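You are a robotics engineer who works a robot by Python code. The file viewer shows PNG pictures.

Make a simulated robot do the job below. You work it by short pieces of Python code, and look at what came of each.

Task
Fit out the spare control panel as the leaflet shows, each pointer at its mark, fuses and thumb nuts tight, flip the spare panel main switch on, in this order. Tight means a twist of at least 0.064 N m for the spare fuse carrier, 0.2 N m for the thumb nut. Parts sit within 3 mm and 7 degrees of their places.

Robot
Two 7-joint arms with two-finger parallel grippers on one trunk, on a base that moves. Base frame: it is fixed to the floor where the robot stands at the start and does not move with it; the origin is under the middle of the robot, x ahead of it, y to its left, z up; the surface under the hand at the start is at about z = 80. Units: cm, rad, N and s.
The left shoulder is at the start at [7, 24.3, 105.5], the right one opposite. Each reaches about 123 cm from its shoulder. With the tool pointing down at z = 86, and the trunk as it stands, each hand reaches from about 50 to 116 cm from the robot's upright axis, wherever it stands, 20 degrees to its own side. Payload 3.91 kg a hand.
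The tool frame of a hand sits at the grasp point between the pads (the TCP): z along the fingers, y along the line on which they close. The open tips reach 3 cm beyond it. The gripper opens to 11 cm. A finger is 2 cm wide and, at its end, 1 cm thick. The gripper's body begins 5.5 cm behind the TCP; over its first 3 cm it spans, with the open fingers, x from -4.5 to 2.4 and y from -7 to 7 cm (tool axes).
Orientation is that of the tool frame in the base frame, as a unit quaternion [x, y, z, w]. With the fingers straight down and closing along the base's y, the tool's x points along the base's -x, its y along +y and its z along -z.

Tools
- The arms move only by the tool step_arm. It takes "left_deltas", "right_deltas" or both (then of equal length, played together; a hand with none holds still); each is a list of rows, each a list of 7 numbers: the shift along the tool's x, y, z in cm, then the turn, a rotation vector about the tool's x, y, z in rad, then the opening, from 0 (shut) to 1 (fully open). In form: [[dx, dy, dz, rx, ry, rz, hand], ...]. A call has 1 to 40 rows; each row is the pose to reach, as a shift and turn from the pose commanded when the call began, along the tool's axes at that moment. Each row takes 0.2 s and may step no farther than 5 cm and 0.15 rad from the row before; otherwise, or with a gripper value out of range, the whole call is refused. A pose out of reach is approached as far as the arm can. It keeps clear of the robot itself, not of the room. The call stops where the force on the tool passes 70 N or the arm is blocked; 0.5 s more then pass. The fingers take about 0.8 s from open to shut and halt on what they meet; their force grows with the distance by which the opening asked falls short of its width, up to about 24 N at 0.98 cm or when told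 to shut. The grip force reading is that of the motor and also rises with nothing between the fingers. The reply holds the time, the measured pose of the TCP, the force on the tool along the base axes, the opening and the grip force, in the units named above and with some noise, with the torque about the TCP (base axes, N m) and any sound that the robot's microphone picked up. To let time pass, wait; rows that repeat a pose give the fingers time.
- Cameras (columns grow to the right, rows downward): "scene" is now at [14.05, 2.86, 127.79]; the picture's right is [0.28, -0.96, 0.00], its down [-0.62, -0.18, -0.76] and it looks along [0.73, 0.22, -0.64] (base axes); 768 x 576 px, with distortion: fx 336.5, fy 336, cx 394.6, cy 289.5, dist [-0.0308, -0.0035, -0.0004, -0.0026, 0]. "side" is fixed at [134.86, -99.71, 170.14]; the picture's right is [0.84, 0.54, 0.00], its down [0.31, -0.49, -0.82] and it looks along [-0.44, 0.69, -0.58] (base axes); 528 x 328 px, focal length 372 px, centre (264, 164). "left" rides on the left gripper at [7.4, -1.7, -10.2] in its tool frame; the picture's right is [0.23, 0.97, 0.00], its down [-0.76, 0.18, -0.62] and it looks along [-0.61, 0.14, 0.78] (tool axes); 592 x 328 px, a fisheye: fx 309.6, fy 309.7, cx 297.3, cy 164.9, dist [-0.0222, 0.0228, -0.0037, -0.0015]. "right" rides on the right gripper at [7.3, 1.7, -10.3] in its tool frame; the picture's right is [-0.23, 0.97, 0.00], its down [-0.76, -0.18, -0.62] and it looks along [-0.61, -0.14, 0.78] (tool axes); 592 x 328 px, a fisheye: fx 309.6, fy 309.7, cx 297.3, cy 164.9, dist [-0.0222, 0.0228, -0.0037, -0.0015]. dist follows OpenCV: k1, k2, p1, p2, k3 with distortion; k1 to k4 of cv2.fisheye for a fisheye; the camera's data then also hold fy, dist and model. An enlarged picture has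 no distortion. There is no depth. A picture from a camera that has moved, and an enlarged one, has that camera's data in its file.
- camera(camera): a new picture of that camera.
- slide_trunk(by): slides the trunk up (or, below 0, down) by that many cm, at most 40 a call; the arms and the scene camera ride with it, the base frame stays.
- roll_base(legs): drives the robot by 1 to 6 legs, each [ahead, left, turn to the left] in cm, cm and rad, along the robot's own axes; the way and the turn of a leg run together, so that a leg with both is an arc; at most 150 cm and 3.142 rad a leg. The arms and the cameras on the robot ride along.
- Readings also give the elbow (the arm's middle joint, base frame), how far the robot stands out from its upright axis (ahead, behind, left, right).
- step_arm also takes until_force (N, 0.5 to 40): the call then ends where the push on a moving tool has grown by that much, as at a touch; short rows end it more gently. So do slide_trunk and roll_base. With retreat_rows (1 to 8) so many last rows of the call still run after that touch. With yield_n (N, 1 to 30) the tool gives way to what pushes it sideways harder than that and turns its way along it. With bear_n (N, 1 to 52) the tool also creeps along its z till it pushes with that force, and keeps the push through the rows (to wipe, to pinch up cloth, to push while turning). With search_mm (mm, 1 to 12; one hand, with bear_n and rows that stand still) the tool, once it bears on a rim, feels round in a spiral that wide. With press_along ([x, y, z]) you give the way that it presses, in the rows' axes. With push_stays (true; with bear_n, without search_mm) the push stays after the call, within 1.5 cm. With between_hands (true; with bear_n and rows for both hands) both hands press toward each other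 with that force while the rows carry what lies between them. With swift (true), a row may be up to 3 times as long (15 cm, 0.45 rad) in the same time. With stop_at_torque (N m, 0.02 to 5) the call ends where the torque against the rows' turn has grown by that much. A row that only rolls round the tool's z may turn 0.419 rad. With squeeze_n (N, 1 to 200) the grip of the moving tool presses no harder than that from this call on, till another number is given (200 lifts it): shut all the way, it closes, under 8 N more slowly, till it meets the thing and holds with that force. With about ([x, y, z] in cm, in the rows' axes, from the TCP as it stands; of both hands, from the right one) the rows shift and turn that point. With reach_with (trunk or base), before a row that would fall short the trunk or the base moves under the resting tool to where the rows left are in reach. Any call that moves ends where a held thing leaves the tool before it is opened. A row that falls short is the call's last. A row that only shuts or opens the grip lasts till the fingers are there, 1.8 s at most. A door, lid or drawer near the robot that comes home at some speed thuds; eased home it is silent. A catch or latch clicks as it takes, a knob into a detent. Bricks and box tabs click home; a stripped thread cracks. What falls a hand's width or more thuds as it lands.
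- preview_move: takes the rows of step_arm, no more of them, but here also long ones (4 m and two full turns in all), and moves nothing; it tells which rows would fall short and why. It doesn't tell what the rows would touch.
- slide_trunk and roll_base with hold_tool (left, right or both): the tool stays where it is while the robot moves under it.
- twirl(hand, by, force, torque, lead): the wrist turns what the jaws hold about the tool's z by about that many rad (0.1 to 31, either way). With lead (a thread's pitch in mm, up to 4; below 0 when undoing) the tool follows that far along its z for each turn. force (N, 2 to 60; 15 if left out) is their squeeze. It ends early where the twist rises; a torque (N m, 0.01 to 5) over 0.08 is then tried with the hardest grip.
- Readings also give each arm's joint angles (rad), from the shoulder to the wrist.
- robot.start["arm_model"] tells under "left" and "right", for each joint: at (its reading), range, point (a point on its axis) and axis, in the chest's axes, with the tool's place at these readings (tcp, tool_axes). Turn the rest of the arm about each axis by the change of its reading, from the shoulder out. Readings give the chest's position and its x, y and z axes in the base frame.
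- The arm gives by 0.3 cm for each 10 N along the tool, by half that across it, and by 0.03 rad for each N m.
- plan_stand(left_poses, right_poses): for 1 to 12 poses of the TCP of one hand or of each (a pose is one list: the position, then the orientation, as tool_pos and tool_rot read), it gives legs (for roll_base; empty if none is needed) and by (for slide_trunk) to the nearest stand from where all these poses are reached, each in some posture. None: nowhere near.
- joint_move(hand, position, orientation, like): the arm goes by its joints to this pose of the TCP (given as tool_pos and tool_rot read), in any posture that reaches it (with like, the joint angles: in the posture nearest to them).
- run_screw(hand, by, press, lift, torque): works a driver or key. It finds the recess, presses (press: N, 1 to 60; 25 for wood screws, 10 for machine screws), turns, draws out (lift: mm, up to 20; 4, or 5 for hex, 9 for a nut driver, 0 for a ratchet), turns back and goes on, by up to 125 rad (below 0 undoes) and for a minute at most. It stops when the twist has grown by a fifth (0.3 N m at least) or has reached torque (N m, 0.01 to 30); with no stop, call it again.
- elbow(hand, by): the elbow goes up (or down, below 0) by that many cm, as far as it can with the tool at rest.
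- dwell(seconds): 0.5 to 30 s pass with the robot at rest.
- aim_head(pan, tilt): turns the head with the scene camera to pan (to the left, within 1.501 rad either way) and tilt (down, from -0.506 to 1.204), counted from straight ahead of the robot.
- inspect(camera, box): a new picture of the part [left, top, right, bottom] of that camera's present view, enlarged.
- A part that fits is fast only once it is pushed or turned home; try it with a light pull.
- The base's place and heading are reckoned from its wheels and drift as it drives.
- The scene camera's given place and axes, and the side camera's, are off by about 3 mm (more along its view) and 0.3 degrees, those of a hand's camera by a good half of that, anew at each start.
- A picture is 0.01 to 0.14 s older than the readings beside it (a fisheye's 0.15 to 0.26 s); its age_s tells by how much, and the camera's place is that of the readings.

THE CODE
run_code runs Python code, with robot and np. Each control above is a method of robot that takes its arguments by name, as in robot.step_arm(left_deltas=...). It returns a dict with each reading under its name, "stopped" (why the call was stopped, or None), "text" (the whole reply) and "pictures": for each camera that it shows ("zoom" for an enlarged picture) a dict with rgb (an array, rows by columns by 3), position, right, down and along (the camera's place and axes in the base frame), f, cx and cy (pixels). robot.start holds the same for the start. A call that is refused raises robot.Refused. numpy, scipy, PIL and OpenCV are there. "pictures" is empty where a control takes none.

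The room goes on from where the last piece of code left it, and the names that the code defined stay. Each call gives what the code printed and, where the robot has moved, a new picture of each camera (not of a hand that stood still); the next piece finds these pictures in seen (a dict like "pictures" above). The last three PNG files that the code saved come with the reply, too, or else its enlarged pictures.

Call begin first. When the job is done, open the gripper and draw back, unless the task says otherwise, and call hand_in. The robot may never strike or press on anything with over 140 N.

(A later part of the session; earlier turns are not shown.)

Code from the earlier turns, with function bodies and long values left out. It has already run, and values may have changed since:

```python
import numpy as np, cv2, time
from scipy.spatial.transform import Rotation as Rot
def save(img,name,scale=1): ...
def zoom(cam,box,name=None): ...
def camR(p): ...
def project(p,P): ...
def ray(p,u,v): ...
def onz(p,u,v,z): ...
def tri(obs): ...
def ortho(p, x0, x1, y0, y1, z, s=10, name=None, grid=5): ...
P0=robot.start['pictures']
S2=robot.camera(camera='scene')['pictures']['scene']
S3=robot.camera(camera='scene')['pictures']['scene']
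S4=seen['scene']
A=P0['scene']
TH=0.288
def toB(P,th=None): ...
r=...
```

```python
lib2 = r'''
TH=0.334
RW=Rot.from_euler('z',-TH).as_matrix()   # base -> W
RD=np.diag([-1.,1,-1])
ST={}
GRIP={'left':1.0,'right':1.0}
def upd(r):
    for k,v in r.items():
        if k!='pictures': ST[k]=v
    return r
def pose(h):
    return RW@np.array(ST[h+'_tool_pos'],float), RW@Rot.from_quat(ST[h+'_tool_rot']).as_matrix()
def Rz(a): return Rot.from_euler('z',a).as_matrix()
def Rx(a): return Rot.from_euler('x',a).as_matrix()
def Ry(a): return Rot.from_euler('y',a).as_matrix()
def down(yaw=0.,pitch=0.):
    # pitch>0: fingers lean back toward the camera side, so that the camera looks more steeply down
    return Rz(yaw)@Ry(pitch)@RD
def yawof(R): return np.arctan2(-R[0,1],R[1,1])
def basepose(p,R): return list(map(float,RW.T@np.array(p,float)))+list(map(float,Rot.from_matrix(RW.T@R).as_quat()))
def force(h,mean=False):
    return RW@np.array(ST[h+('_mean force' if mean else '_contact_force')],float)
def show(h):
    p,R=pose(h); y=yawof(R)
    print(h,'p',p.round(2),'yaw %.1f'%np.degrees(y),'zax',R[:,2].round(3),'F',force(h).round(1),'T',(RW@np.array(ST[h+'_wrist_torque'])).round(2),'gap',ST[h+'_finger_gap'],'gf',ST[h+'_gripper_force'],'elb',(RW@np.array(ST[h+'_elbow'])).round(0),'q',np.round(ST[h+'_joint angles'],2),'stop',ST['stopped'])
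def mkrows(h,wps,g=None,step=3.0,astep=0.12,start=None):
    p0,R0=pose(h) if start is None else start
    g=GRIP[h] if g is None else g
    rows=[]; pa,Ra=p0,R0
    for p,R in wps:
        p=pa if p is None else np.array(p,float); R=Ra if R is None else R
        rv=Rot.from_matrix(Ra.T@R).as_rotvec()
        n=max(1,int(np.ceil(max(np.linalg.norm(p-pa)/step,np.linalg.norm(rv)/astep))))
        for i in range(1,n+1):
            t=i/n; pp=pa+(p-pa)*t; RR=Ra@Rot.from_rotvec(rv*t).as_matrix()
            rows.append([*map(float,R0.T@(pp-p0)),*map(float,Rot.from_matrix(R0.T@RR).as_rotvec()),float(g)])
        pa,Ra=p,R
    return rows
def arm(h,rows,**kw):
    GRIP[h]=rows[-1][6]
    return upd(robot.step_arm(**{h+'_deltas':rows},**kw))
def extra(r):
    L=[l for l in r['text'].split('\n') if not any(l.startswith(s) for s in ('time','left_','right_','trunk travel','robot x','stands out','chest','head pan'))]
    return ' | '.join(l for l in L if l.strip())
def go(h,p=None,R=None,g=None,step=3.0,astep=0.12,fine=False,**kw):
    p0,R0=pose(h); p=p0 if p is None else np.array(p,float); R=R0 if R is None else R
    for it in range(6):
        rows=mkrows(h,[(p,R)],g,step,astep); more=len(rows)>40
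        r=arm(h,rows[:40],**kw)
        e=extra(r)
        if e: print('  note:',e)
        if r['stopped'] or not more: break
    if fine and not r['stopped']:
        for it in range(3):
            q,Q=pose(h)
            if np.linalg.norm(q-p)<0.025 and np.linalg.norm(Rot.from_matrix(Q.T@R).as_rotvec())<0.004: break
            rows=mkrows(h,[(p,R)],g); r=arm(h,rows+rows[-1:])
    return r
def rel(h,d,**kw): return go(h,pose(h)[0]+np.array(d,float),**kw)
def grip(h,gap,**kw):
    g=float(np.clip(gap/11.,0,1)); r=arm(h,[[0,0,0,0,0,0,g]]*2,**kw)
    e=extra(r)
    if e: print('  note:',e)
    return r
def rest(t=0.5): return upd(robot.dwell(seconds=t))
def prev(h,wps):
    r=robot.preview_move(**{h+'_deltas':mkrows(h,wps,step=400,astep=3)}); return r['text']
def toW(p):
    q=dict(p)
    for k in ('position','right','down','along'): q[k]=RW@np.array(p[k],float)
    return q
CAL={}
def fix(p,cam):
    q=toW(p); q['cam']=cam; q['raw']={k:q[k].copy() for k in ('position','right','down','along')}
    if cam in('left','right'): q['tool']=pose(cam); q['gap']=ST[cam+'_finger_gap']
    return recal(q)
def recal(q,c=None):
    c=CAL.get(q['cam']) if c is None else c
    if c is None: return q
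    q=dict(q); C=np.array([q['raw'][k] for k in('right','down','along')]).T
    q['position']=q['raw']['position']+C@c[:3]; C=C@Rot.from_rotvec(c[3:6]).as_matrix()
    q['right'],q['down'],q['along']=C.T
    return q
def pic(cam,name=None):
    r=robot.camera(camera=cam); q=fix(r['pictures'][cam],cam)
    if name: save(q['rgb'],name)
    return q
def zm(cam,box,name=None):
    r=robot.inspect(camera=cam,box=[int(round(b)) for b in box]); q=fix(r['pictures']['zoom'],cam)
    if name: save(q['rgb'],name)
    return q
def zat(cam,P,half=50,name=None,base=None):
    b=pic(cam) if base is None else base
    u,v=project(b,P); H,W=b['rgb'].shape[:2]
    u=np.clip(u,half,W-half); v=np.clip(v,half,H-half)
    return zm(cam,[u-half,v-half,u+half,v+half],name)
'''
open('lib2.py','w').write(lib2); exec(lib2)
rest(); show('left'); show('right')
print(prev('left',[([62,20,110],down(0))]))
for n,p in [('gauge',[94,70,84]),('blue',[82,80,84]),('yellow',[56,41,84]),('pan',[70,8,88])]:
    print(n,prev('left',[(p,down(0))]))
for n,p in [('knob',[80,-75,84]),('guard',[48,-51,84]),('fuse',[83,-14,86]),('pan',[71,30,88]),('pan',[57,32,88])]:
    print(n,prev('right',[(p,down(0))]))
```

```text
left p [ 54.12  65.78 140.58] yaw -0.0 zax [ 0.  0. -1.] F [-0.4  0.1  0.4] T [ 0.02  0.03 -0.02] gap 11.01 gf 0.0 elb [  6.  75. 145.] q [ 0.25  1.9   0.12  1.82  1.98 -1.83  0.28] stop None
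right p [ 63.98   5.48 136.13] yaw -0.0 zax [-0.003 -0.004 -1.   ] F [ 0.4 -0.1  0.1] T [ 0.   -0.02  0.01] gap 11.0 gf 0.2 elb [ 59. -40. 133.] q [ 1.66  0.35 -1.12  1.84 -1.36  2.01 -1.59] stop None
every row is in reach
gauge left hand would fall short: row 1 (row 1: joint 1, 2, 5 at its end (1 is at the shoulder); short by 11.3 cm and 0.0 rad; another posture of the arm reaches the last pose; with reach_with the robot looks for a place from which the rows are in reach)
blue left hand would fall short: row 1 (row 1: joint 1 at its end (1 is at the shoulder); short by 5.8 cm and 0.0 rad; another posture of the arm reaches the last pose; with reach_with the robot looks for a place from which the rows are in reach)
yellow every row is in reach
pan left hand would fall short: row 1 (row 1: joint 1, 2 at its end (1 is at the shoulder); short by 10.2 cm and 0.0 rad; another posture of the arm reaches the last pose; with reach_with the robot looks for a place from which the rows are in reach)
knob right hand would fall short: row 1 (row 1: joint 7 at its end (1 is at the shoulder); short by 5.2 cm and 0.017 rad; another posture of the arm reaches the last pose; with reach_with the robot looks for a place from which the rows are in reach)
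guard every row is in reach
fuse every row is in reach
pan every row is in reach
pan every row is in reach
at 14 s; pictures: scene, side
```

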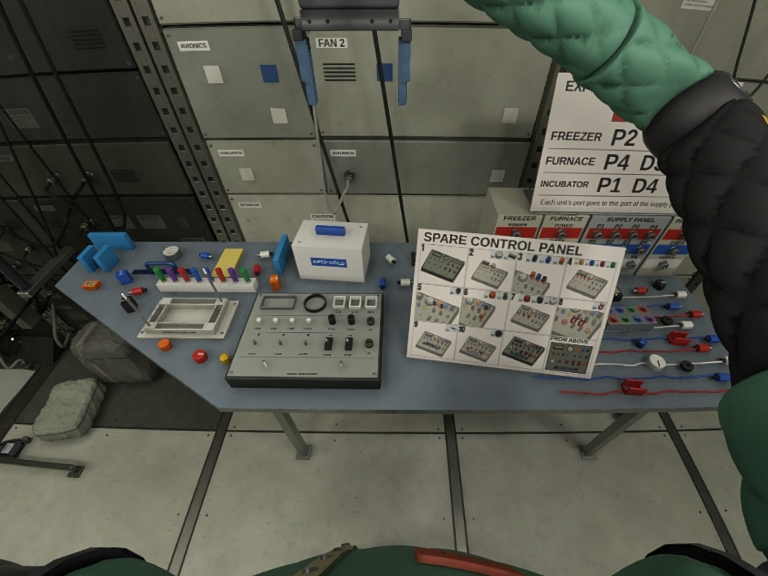

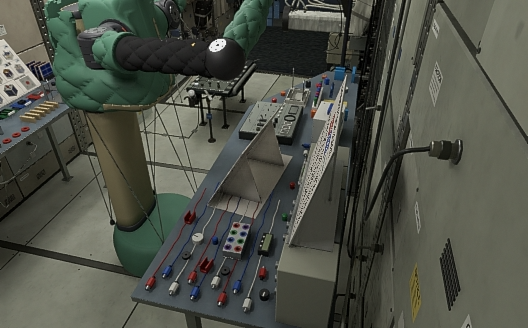

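```python
lib3 = r'''
from scipy.optimize import least_squares
AM=robot.start['arm_model']
def chest():
    return RW@np.array(ST['chest position'],float), RW@np.array(ST['chest axes'],float).T
def fk(h,q,ch=None):
    m=AM[h]; R=np.eye(3); t=np.zeros(3); pts=[]
    for i in range(7):
        a=np.array(m['axis'][i]); a=a/np.linalg.norm(a); p=np.array(m['point'][i])
        pts.append(R@p+t)
        Q=Rot.from_rotvec(a*(q[i]-m['at'][i])).as_matrix()
        t=t+R@(p-Q@p); R=R@Q
    tcp=R@np.array(m['tcp'])+t; Rt=R@np.array(m['tool_axes']).T
    c,C=chest() if ch is None else ch
    return c+C@tcp, C@Rt, np.array([c+C@p for p in pts])
def ik(h,p,R,q0,elb=None,ch=None,w=0.02):
    rg=np.array(AM[h]['range']); q0=np.clip(q0,rg[:,0]+.03,rg[:,1]-.03)
    def f(q):
        a,A,P=fk(h,q,ch); e=[a-p,30*Rot.from_matrix(R.T@A).as_rotvec(),w*(q-q0)]
        if elb is not None: e.append([0.05*(P[3][2]-elb)])
        return np.concatenate(e)
    s=least_squares(f,q0,bounds=(rg[:,0]+.02,rg[:,1]-.02),max_nfev=60)
    a,A,P=fk(h,s.x,ch); return s.x,np.linalg.norm(a-p)+30*np.linalg.norm(Rot.from_matrix(R.T@A).as_rotvec()),P
def jmove(h,p,R,like=None):
    b=basepose(p,R); kw={} if like is None else {'like':[float(x) for x in like]}
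    r=upd(robot.joint_move(hand=h,position=b[:3],orientation=b[3:],**kw)); e=extra(r)
    if e: print('  note:',e)
    return r
def trunk(by):
    r=upd(robot.slide_trunk(by=by)); e=extra(r)
    if e: print('  note:',e)
'''
open('lib3.py','w').write(lib3); exec(lib3)
for h in('left','right'):
    a,A,P=fk(h,ST[h+'_joint angles']); print(a,pose(h)[0],P[3],RW@ST[h+'_elbow'])
qL=np.array([1.65,0.35,1.12,1.84,1.36,2.0,1.59])
for s in ([1.3,.5,1.1,1.5,1.3,1.5,1.3],[1.3,.5,1.1,1.5,-1.3,-1.5,-1.3],[1.3,.5,-1.1,1.5,1.3,1.5,1.3],[1.3,.5,1.1,1.5,1.3,-1.5,1.3],[1.3,.5,-1.1,1.5,-1.3,1.5,-1.3]):
    q,e,P=ik('left',np.array([62,25,100.]),down(0),np.array(s)); print(q,round(e,2),P[3])
```

```text
[ 53.386  65.428 140.845] [ 54.116  65.785 140.58 ] [  6.402  75.478 145.349] [  6.202  75.435 145.35 ]
[ 63.249   5.214 136.305] [ 63.982   5.478 136.13 ] [ 58.855 -39.54  133.237] [ 58.907 -39.621 132.99 ]
[ 2.204 -0.381  2.546  2.094  1.303  0.92   1.839] 15.05 [ 50.121   6.211 154.924]
[ 0.281 -0.381  0.199  2.204 -0.602 -1.987 -0.539] 16.71 [24.714  4.948 79.765]
[ 0.281 -0.381  0.198  2.204  2.539  1.987  2.603] 16.72 [24.709  4.946 79.764]
[ 0.719  0.823 -0.707  2.166  1.185 -1.987  1.014] 0.0 [ 34.658  62.43  100.095]
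[ 1.223  1.015 -1.336  2.166 -1.757  1.62  -2.017] 0.0 [ 37.173  68.437 117.27 ]
at 14 s; pictures: none, as the robot has not moved
```

```python
seed=np.array([1.6,.7,-1.5,1.8,.8,-1.6,1.0])
for h,L in [('left',[[60,55,120],[62,20,105],[70,8,88],[94,70,84],[82,80,84],[56,41,84]]),('right',[[55,-30,125],[62,20,105],[70,30,88],[80,-75,84],[48,-51,84],[79,-25,84],[83,-14,86]])]:
    for p in L:
        for eb in (125,140):
            q,e,P=ik(h,np.array(p,float),down(0),seed,elb=eb); print(h,p,q.round(2),round(e,2),P[3].round(0))
```

```text
left [60, 55, 120] [ 1.13  1.43 -0.85  2.01  1.64 -1.85  0.57] 0.0 [ 18.  78. 125.]
left [60, 55, 120] [ 2.67  1.39 -2.55  2.01  1.77 -1.61  0.53] 0.02 [ 15.  77. 136.]
left [62, 20, 105] [ 1.51  0.94 -1.56  2.17  1.51 -1.56  1.23] 0.0 [ 42.  66. 125.]
left [62, 20, 105] [ 1.97  0.86 -2.11  2.17  1.66 -1.24  1.23] 0.0 [ 43.  63. 140.]
left [70, 8, 88] [ 1.55  0.59 -1.94  1.87  1.44 -1.21  1.3 ] 0.0 [ 54.  52. 125.]
left [70, 8, 88] [ 1.88  0.4  -2.39  1.87  1.69 -0.84  1.3 ] 0.0 [ 56.  43. 140.]
left [94, 70, 84] [ 1.58  0.66 -2.55  0.64  2.43 -1.06 -0.26] 0.0 [ 51.  56. 125.]
left [94, 70, 84] [ 1.59  0.66 -2.55  0.65  2.43 -1.06 -0.26] 0.09 [ 51.  56. 125.]
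left [82, 80, 84] [ 1.57  1.01 -2.19  0.93  1.97 -1.09 -0.18] 0.0 [ 38.  69. 125.]
left [82, 80, 84] [ 1.71  0.93 -2.55  0.93  2.25 -0.98 -0.25] 0.03 [ 41.  66. 129.]
left [56, 41, 84] [ 1.55  1.26 -2.07  2.13  1.27 -1.14  0.94] 0.0 [ 27.  75. 125.]
left [56, 41, 84] [ 1.93  1.14 -2.55  2.13  1.33 -0.95  1.  ] 0.01 [ 31.  73. 133.]
right [55, -30, 125] [ 1.41  1.11 -1.    2.27  1.8  -1.94  1.18] 0.0 [ 34. -71. 125.]
right [55, -30, 125] [ 2.15  1.16 -1.85  2.27  1.91 -1.63  1.08] 0.0 [ 29. -72. 140.]
right [62, 20, 105] [ 1.53  0.18 -1.59  1.8   1.53 -1.55  1.63] 0.0 [ 61. -30. 125.]
right [62, 20, 105] [ 1.83  0.13 -1.9   1.8   1.77 -1.23  1.6 ] 0.0 [ 60. -27. 140.]
right [70, 30, 88] [ 1.55 -0.09 -1.95  1.37  1.63 -1.2   1.45] 0.0 [ 61. -16. 125.]
right [70, 30, 88] [ 1.88 -0.31 -2.4   1.37  2.22 -0.81  1.28] 0.0 [ 56.  -5. 140.]
right [80, -75, 84] [ 1.56  1.09 -2.08  1.12  1.81 -1.1  -0.02] 0.0 [ 35. -70. 125.]
right [80, -75, 84] [ 1.78  0.98 -2.55  1.12  2.11 -0.94 -0.1 ] 0.02 [ 39. -68. 131.]
right [48, -51, 84] [ 1.36  1.54 -1.9   2.19  1.23 -1.14  0.72] 0.0 [ 12. -78. 125.]
right [48, -51, 84] [ 1.98  1.52 -2.55  2.19  1.24 -1.11  0.74] 0.04 [ 13. -78. 126.]
right [79, -25, 84] [ 1.56  0.75 -2.02  1.66  1.51 -1.12  0.92] 0.0 [ 49. -59. 125.]
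right [79, -25, 84] [ 1.87  0.53 -2.55  1.66  1.86 -0.76  0.87] 0.0 [ 54. -50. 139.]
right [83, -14, 86] [ 1.55  0.57 -1.97  1.55  1.56 -1.16  0.99] 0.0 [ 55. -50. 125.]
right [83, -14, 86] [ 1.88  0.32 -2.54  1.55  2.02 -0.76  0.88] 0.0 [ 58. -39. 140.]
at 14 s; pictures: none, as the robot has not moved
```

```python
q,e,P=ik('right',np.array([62,-8,128.]),down(0),seed,elb=132); print(q,e,P[3])
try: jmove('right',[62,-8,128],down(0),q)
except robot.Refused as ex: print(ex)
q,e,P=ik('left',np.array([70,45,122.]),down(0),seed,elb=132); print(q,e,P[3])
try: jmove('left',[70,45,122],down(0),q)
except robot.Refused as ex: print(ex)
show('left'); show('right'); print(ST['trunk travel left (down, up)'])
```

```text
[ 1.652  0.665 -1.259  2.051  1.802 -1.859  1.431] 2.3387721642153496e-05 [ 51.767 -54.657 132.001]
[ 1.748  1.201 -1.534  1.875  1.695 -1.743  0.685] 1.8752534759114787e-05 [ 29.644  73.224 131.997]
left p [ 70.11  45.22 122.05] yaw 0.1 zax [ 0.001 -0.004 -1.   ] F [ 0.   0.7 -0.4] T [0.   0.03 0.  ] gap 11.01 gf 0.1 elb [ 29.  74. 131.] q [ 1.7   1.21 -1.46  1.89  1.69 -1.77  0.7 ] stop None
right p [ 62.15  -8.03 128.03] yaw -0.0 zax [ 0.002 -0.002 -1.   ] F [ 0.2 -0.6  1.3] T [ 0.01  0.03 -0.02] gap 11.0 gf 0.1 elb [ 52. -55. 132.] q [ 1.65  0.67 -1.25  2.07  1.8  -1.86  1.45] stop None
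[-71.8, 22.2]
at 27 s; pictures: scene, right, left, side
```

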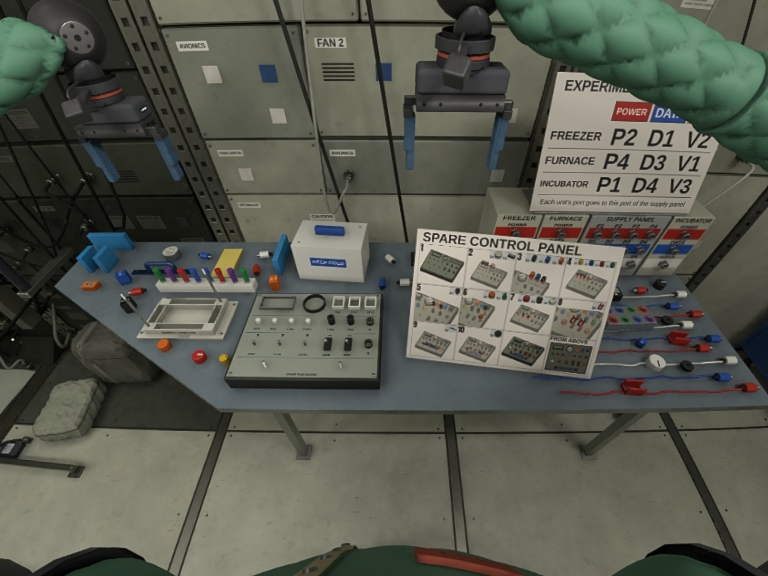

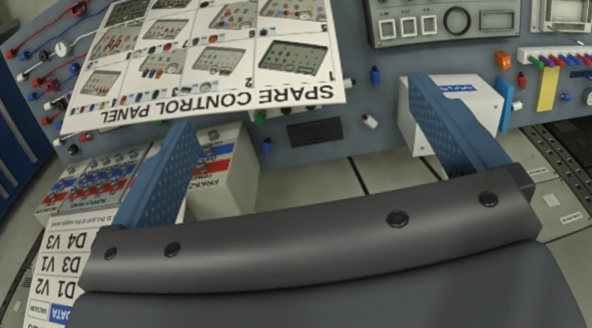

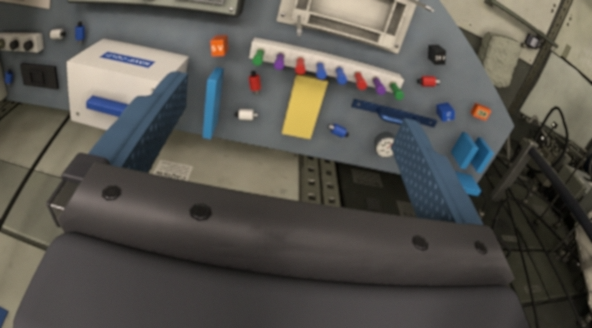

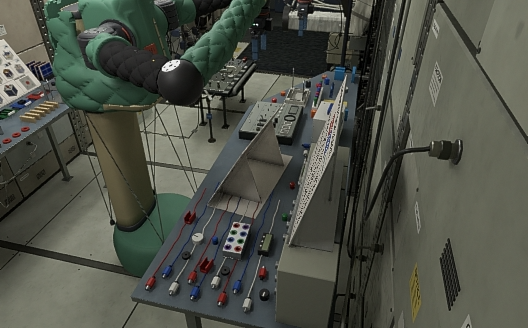

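```python
go('right',[60,-30,130],down(0))
go('left',[60,22,106],down(0,0.3)); show('left')
L1=pic('left')
z=zm('left',[150,0,450,200],'a.png')
```

```text
note: right joints allow a turn about the tool's z of: [1.92, -4.014]
  note: left joints allow a turn about the tool's z of: [4.189, -1.92]
left p [ 59.6   22.03 106.17] yaw 0.1 zax [-0.297 -0.004 -0.955] F [0.3 0.1 0.5] T [-0.04  0.    0.04] gap 11.01 gf 0.1 elb [ 41.  66. 126.] q [ 1.5   0.96 -1.56  2.12  1.78 -1.66  1.17] stop None
at 33 s; pictures: scene, right, left, side, a.png
```

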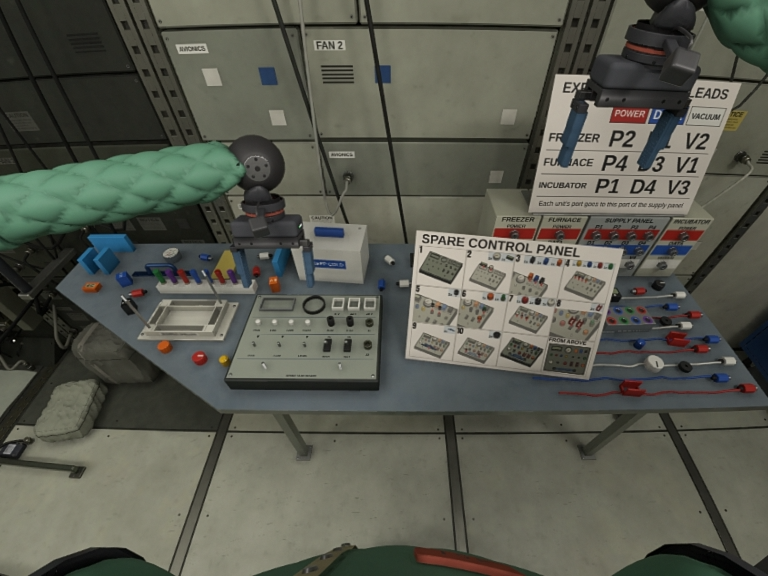

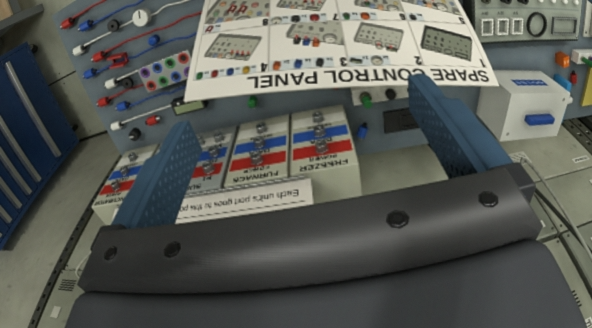

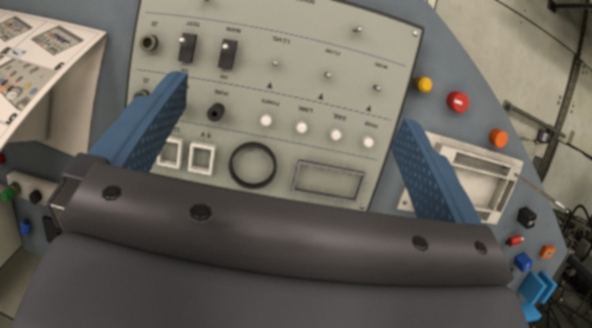

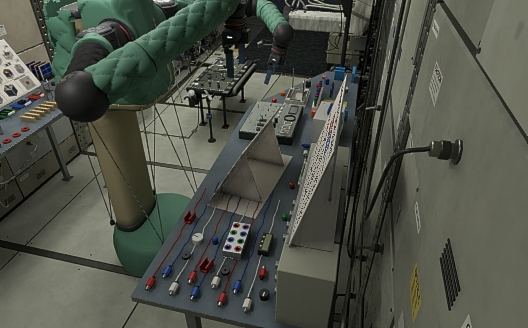

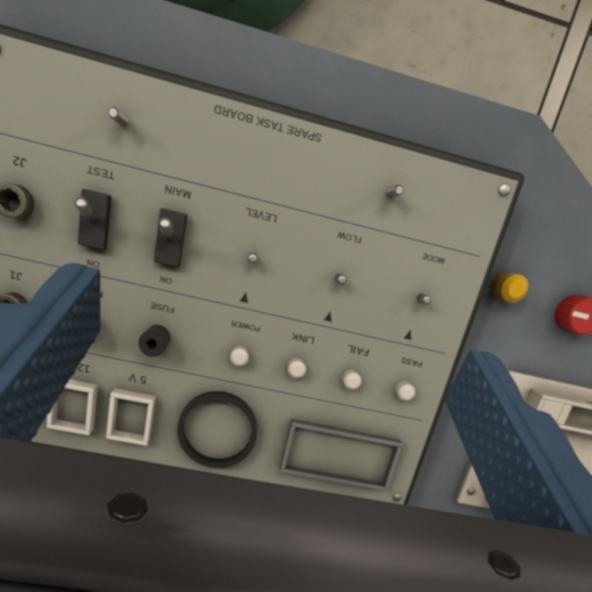

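```python
def survey(h,plan,C=(60,20)):
    V=[]
    for yaw,z,pitch,back in plan:
        y=np.radians(yaw); p=[C[0]-back*np.cos(y),C[1]-back*np.sin(y),z]
        r=go(h,p,down(y,pitch),fine=True); rest(0.6)
        if r['stopped']: show(h); break
        v=[zm(h,[190,0,410,220]),zm(h,[40,0,260,220]),zm(h,[340,0,560,220])]
        V.append(v); q,Q=pose(h); print(yaw,q.round(2),np.round(ST[h+'_joint angles'],2),(RW@ST[h+'_elbow']).round(0))
    return V
import io,contextlib
VL=survey('left',[(0,104,0.35,2),(0,96,0,6),(45,96,0,6),(90,96,0,5),(90,102,0.3,0),(0,98,0.3,0),(-45,96,0,6),(-90,96,0,6),(-90,102,0.3,1),(-135,96,0,6),(-178,96,0,6),(-100,100,0,6),(0,100,0,7)])
ortho(VL[0][0],46,78,0,40,84,20,'a.png',2)
ortho(VL[7][0],46,78,0,40,84,20,'b.png',2)
ortho(VL[10][0],46,78,0,40,84,20,'c.png',2)
```

```text
note: left joints allow a turn about the tool's z of: [4.189, -1.745]
0 [ 57.96  20.05 104.16] [ 1.47  0.93 -1.57  2.13  1.8  -1.65  1.21] [ 42.  65. 124.]
  note: left joints allow a turn about the tool's z of: [4.363, -1.571]
0 [54.   20.01 96.05] [ 1.37  1.   -1.65  2.33  1.31 -1.46  1.35] [ 39.  68. 121.]
  note: left joints allow a turn about the tool's z of: [5.236, -0.873]
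45 [55.68 15.65 95.93] [ 1.33  0.89 -1.6   2.28  1.31 -1.51  2.18] [ 43.  64. 119.]
  note: left joints allow a turn about the tool's z of: [5.934, -0.175]
90 [60.09 14.95 96.11] [ 1.31  0.86 -1.54  2.19  1.33 -1.53  2.91] [ 44.  63. 118.]
  note: left joints allow a turn about the tool's z of: [5.585, -0.175]
90 [ 59.98  20.05 101.92] [ 1.28  1.06 -1.4   2.22  1.52 -1.31  2.7 ] [ 35.  70. 120.]
  note: left joints allow a turn about the tool's z of: [4.189, -1.745]
0 [59.96 20.05 97.94] [ 1.29  0.91 -1.48  2.09  1.62 -1.65  1.18] [ 42.  65. 119.]
  note: left joints allow a turn about the tool's z of: [3.491, -2.618]
-45 [55.62 24.18 96.  ] [ 1.26  1.07 -1.52  2.3   1.31 -1.5   0.44] [ 35.  70. 119.]
  note: left joints allow a turn about the tool's z of: [2.618, -3.491]
-90 [60.09 26.07 96.1 ] [ 1.32  1.07 -1.56  2.21  1.35 -1.48 -0.42] [ 35.  70. 120.]
  note: left joints allow a turn about the tool's z of: [2.793, -3.316]
-90 [ 60.06  20.89 101.89] [ 1.44  0.87 -1.59  2.22  1.35 -1.82 -0.23] [ 44.  63. 123.]
  note: left joints allow a turn about the tool's z of: [1.745, -4.189]
-135 [64.44 24.32 95.89] [ 1.36  0.99 -1.58  2.11  1.36 -1.46 -1.23] [ 39.  68. 121.]
  note: left joints allow a turn about the tool's z of: [1.047, -4.887]
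-178 [65.99 20.34 95.98] [ 1.4   0.9  -1.63  2.07  1.38 -1.46 -1.93] [ 43.  64. 122.]
  note: left joints allow a turn about the tool's z of: [2.269, -3.665]
-100 [ 61.05  25.92 100.05] [ 1.39  1.06 -1.55  2.2   1.41 -1.51 -0.6 ] [ 36.  70. 122.]
  note: left joints allow a turn about the tool's z of: [4.363, -1.571]
0 [53.   19.99 99.98] [ 1.33  1.01 -1.5   2.37  1.38 -1.56  1.36] [ 38.  68. 120.]
at 89 s; pictures: scene, left, side, a.png, b.png, c.png
```

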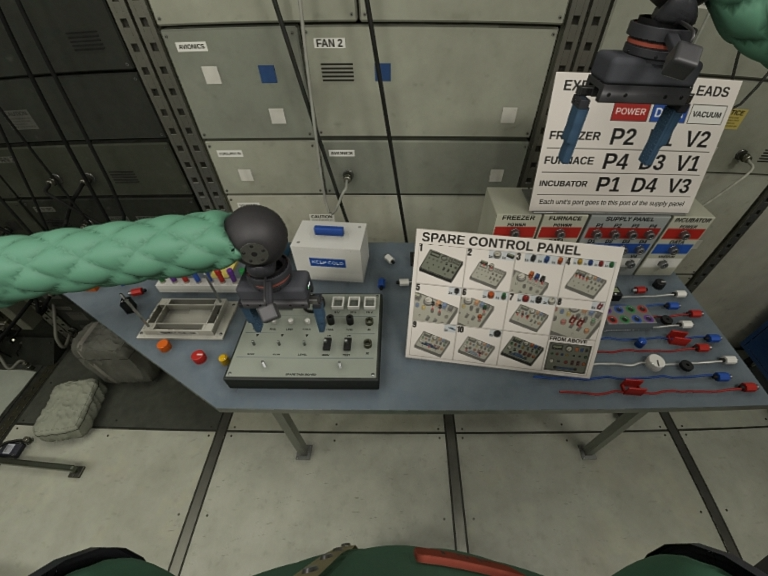

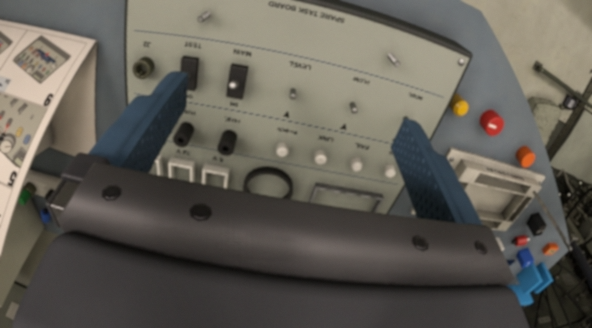

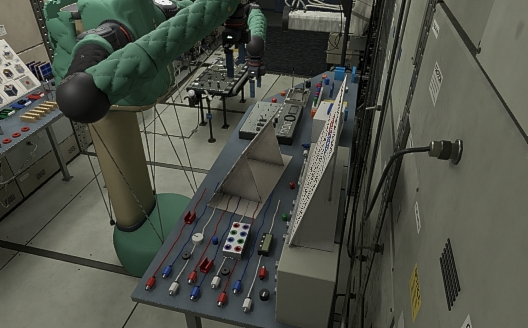

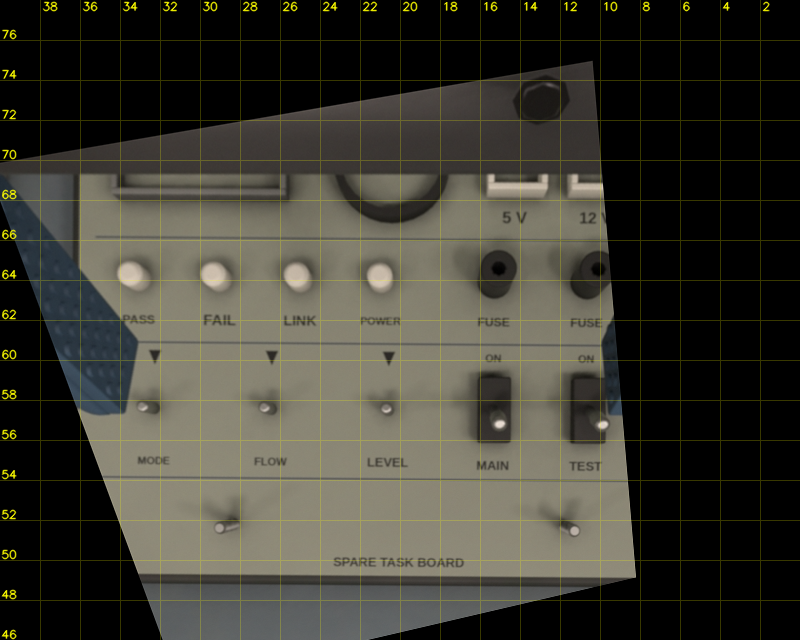

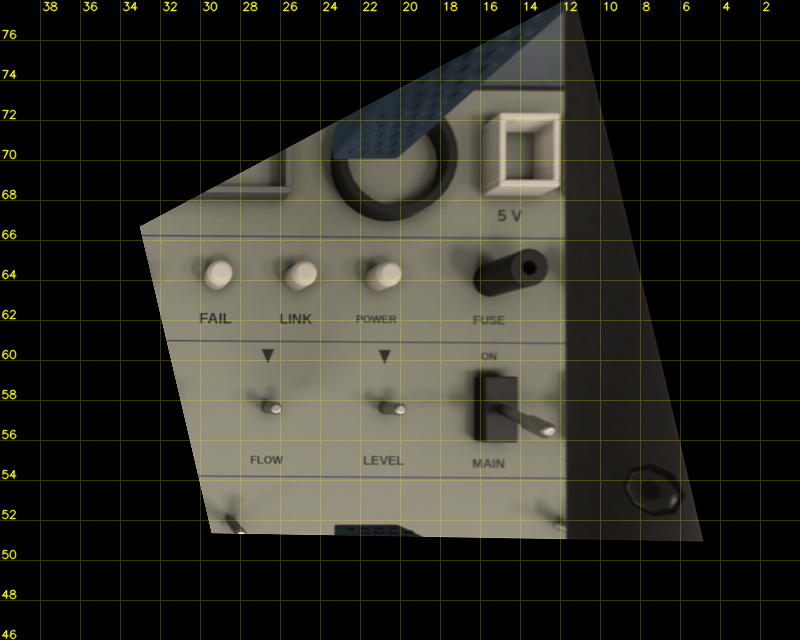

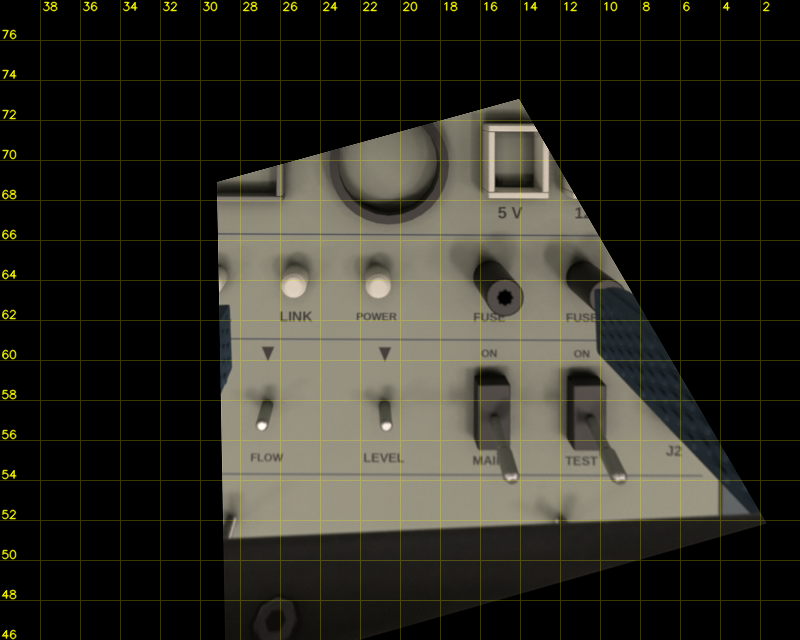

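```python
lib4 = r'''
def extra(r):
    L=[l for l in r['text'].split('\n') if not any(l.startswith(s) for s in ('time','left_','right_','trunk travel','robot x','stands out','chest','head pan','left joints allow','right joints allow'))]
    return ' | '.join(l for l in L if l.strip())
def patch(p,a,b,ha,hb,z,s=30):
    im=ortho(p,a-ha,a+ha+1e-6,b-hb,b+hb+1e-6,z,s,None,0); return cv2.cvtColor(im,cv2.COLOR_RGB2GRAY).astype(np.float32)
def subpix(m):
    _,mx,_,(x,y)=cv2.minMaxLoc(m)
    if x<1 or y<1 or x>=m.shape[1]-1 or y>=m.shape[0]-1: return None,None,0
    dx=(m[y,x-1]-m[y,x+1])/(2*(m[y,x-1]-2*m[y,x]+m[y,x+1])-1e-9); dy=(m[y-1,x]-m[y+1,x])/(2*(m[y-1,x]-2*m[y,x]+m[y+1,x])-1e-9)
    return x+dx,y+dy,mx
def findlab(p,T,a,b,z,sr=0.6,s=30):
    ha,hb=T.shape[0]/2/s,T.shape[1]/2/s
    uv=project(p,np.array([[a+i*ha,b+j*hb,z] for i in(-1,1) for j in(-1,1)])); H,W=p['rgb'].shape[:2]
    if uv.min()<3 or uv[:,0].max()>W-3 or uv[:,1].max()>H-3: return None,0
    if (np.array([a,b,z])-p['position'])@p['along']<2: return None,0
    I=patch(p,a,b,ha+sr,hb+sr,z,s); m=cv2.matchTemplate(I,T,cv2.TM_CCOEFF_NORMED); x,y,mx=subpix(m)
    if x is None: return None,0
    return np.array([a+sr-y/s,b+sr-x/s,z]),mx
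'''
open('lib4.py','w').write(lib4); exec(lib4)
LAB={'MODE':(55.0,32.3,.5,1.1),'FLOW':(54.9,26.5,.5,1.1),'LEVEL':(54.9,20.6,.5,1.3),'MAIN':(54.7,15.4,.5,1.1),'TEST':(54.7,10.8,.5,1.1),'PASS':(62.05,33.0,.5,.8),'FAIL':(62,29,.5,1.1),'LINK':(62,25,.5,1.1),'POWER':(62,21,.5,1.3),'FUSE':(61.9,15.3,.5,1.1),'ON1':(60.1,15.3,.4,.7),'ON2':(60.1,10.8,.4,.6),'5V':(67.1,14.3,.5,.9),'T1':(60.2,32.3,.5,.5),'T2':(60.2,26.4,.5,.5),'T3':(60.1,20.6,.5,.5),'SPARE':(49.9,22.3,.5,1.3),'BOARD':(49.9,17.9,.5,1.3)}
TPL={k:patch(VL[0][0],v[0],v[1],v[2],v[3],84) for k,v in LAB.items()}
def collect(V,z=84):
    obs=[]
    for i,vs in enumerate(V):
        for k,v in LAB.items():
            best=(None,0,None)
            for j,p in enumerate(vs):
                X,mx=findlab(p,TPL[k],v[0],v[1],z)
                if mx>best[1]: best=(X,mx,p)
            if best[1]>0.85: obs.append((i,k,best[2],project(best[2],best[0]),best[1]))
    return obs
OL=collect(VL); print(len(OL),[sum(o[0]==i for o in OL) for i in range(len(VL))])
keys=list(LAB)
def resid(x,obs,cam):
    c=x[:6]; pl=x[6:9]; XY=x[9:].reshape(-1,2); out=[]
    for i,k,p,uv,mx in obs:
        q=recal(p,c); a,b=XY[keys.index(k)]; P=np.array([a,b,pl[0]+pl[1]*(a-60)+pl[2]*(b-20)])
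        w=ray(q,*uv); d=P-q['position']; e=d-w*(d@w); out.append(e)
    return np.array(out)
x0=np.r_[np.zeros(6),84,0,0,np.array([LAB[k][:2] for k in keys]).ravel()]
print('before',np.sqrt((resid(x0,OL,'left')**2).sum(1).mean()))
sL=least_squares(lambda x:np.r_[resid(x,OL,'left').ravel(),0.02*x[:3]/0.2,0.02*x[3:6]/0.004],x0,loss='soft_l1',f_scale=0.03)
E=resid(sL.x,OL,'left'); print('after',np.sqrt((E**2).sum(1).mean()),sL.x[:3],sL.x[3:6]*57.3,sL.x[6:9]*[1,57.3,57.3])
for i in range(len(VL)): print(i,E[[o[0]==i for o in OL]].mean(0),E[[o[0]==i for o in OL]].std(0))
```

```text
178 [18, 13, 13, 12, 15, 13, 15, 12, 14, 14, 10, 14, 15]
before 0.22588802911935202
after 0.0772981992130351 [0.374 0.252 0.494] [ 0.016 -0.881  1.065] [84.28   0.012 -0.143]
0 [-0.039 -0.016 -0.011] [0.019 0.023 0.008]
1 [0.028 0.015 0.017] [0.007 0.006 0.008]
2 [0.028 0.024 0.026] [0.02  0.015 0.014]
3 [ 0.135 -0.009 -0.011] [0.02  0.012 0.022]
4 [-0.     0.016 -0.001] [0.011 0.018 0.004]
5 [-0.015  0.009 -0.002] [0.01  0.01  0.004]
6 [ 0.056  0.135 -0.014] [0.026 0.018 0.025]
7 [-0.033 -0.041  0.018] [0.009 0.008 0.01 ]
8 [ 0.001 -0.086  0.012] [0.014 0.014 0.015]
9 [ 0.007  0.022 -0.009] [0.012 0.014 0.007]
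10 [ 0.055 -0.053 -0.031] [0.013 0.008 0.019]
11 [-0.033 -0.012  0.007] [0.011 0.009 0.006]
12 [-0.067  0.007 -0.027] [0.021 0.016 0.007]
at 89 s; pictures: none, as the robot has not moved
```

```python
FL={}
for g in (8,5,2.5,0):
    grip('left',g); rest(0.6); FL[g]=zm('left',[170,20,430,280]); print(g,ST['left_finger_gap'])
def tl(p,P): 
    t,R=p['tool']; return t+np.asarray(P,float)@R.T
def drawfing(p,name):
    im=p['rgb'].copy(); g=p['gap']/2
    for s in(-1,1):
        for a,b in [([1,s*g,3],[-1,s*g,3]),([1,s*g,3],[1,s*g,-3]),([-1,s*g,3],[-1,s*g,-3]),([1,s*g,3],[1,s*(g+1),3])]:
            u=project(p,tl(p,[a,b])); cv2.line(im,tuple(np.int32(u[0]*16)),tuple(np.int32(u[1]*16)),(255,0,0),1,cv2.LINE_AA,4)
    save(im,name)
drawfing(FL[8],'a.png'); drawfing(FL[2.5],'b.png'); drawfing(FL[0],'c.png')
```

```text
8 8.01
5 5.01
2.5 2.5
0 0.0
at 96 s; pictures: scene, left, side, a.png, b.png, c.png
```

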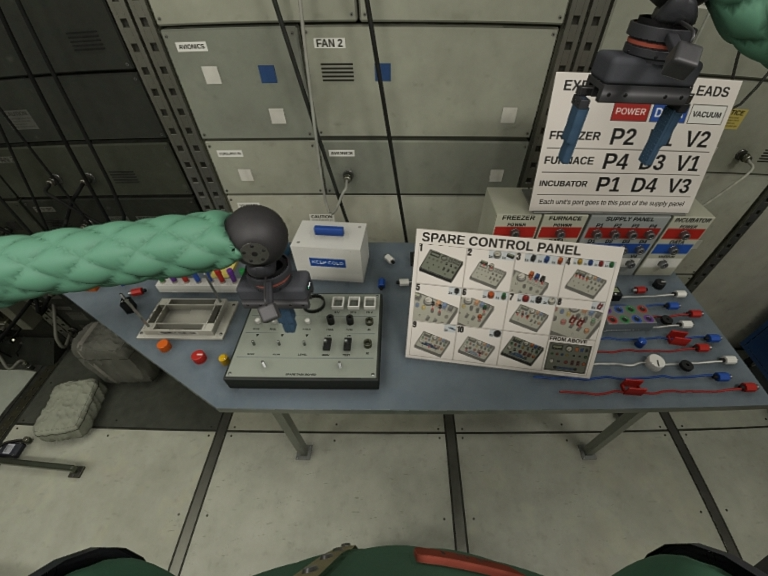

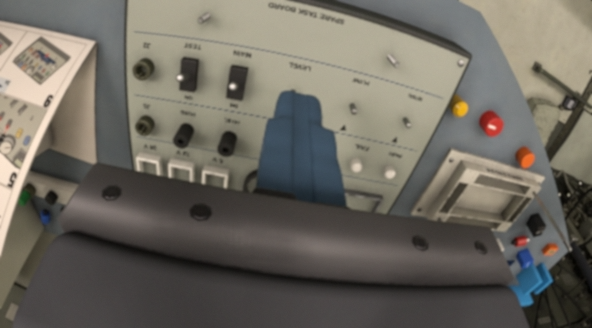

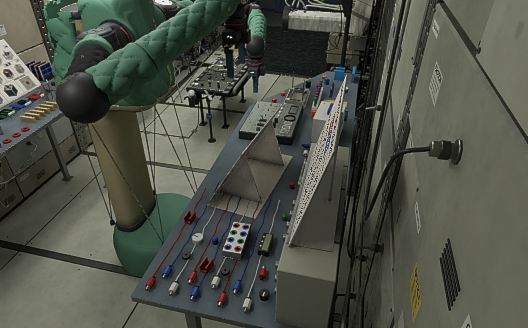

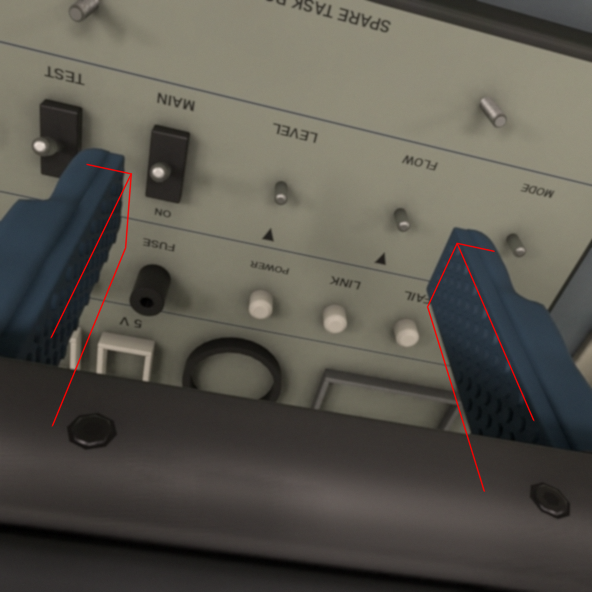

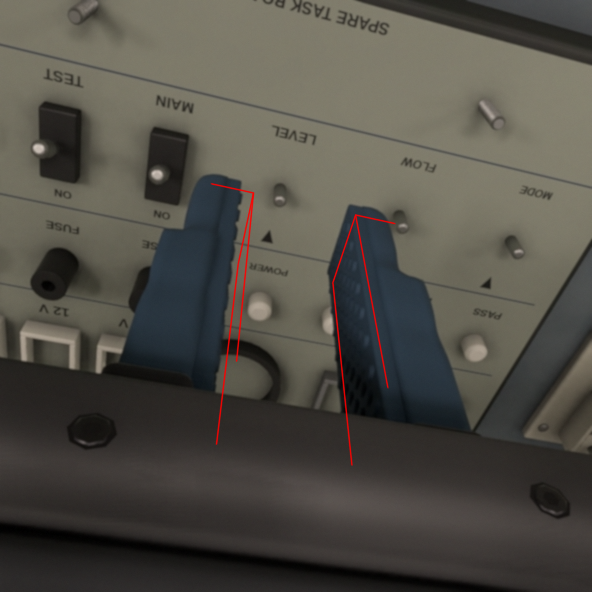

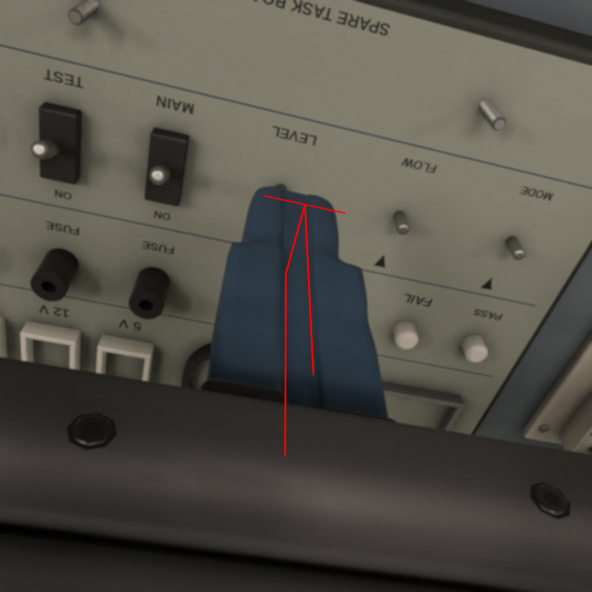

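```python
grip('left',11)
go('left',[59,19,98],down(np.radians(85)),fine=True); rest(1)
VL2=[]
p0,R0=pose('left')
for k in range(9):
    if k: arm('left',[[0,0,0,0,0,0.125*i,1.0] for i in range(1,5)]+[[0,0,0,0,0,.5,1.0]]); rest(0.6)
    VL2.append([zm('left',[190,0,410,220]),zm('left',[40,0,260,220]),zm('left',[340,0,560,220])])
    q,Q=pose('left'); print(q.round(2),round(np.degrees(yawof(Q)),1),np.round(ST['left_joint angles'],3))
CAL['left']=sL.x[:6].copy()
ortho(recal(VL[0][1]),46,78,0,40,84.28,20,'a.png',2)
ortho(recal(VL2[3][0]),46,78,0,40,84.28,20,'b.png',2)
```

```text
[59.08 18.94 98.07] 84.8 [ 1.264  0.941 -1.436  2.238  1.349 -1.588  2.761]
[59.   18.87 98.05] 56.2 [ 1.274  0.937 -1.459  2.232  1.351 -1.578  2.265]
[58.81 18.76 98.09] 27.6 [ 1.295  0.939 -1.487  2.232  1.353 -1.564  1.77 ]
[58.82 19.   97.97] -1.1 [ 1.326  0.944 -1.517  2.238  1.361 -1.543  1.272]
[58.94 18.87 98.06] -29.5 [ 1.346  0.942 -1.543  2.234  1.367 -1.532  0.778]
[58.84 18.88 98.07] -58.3 [ 1.356  0.941 -1.553  2.232  1.372 -1.531  0.279]
[58.94 18.92 97.95] -86.8 [ 1.382  0.944 -1.581  2.236  1.379 -1.511 -0.218]
[58.89 18.87 98.09] -115.6 [ 1.395  0.941 -1.604  2.232  1.379 -1.499 -0.719]
[58.84 18.93 98.06] -144.4 [ 1.403  0.944 -1.613  2.236  1.377 -1.491 -1.218]
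at 118 s; pictures: scene, left, side, a.png, b.png
```

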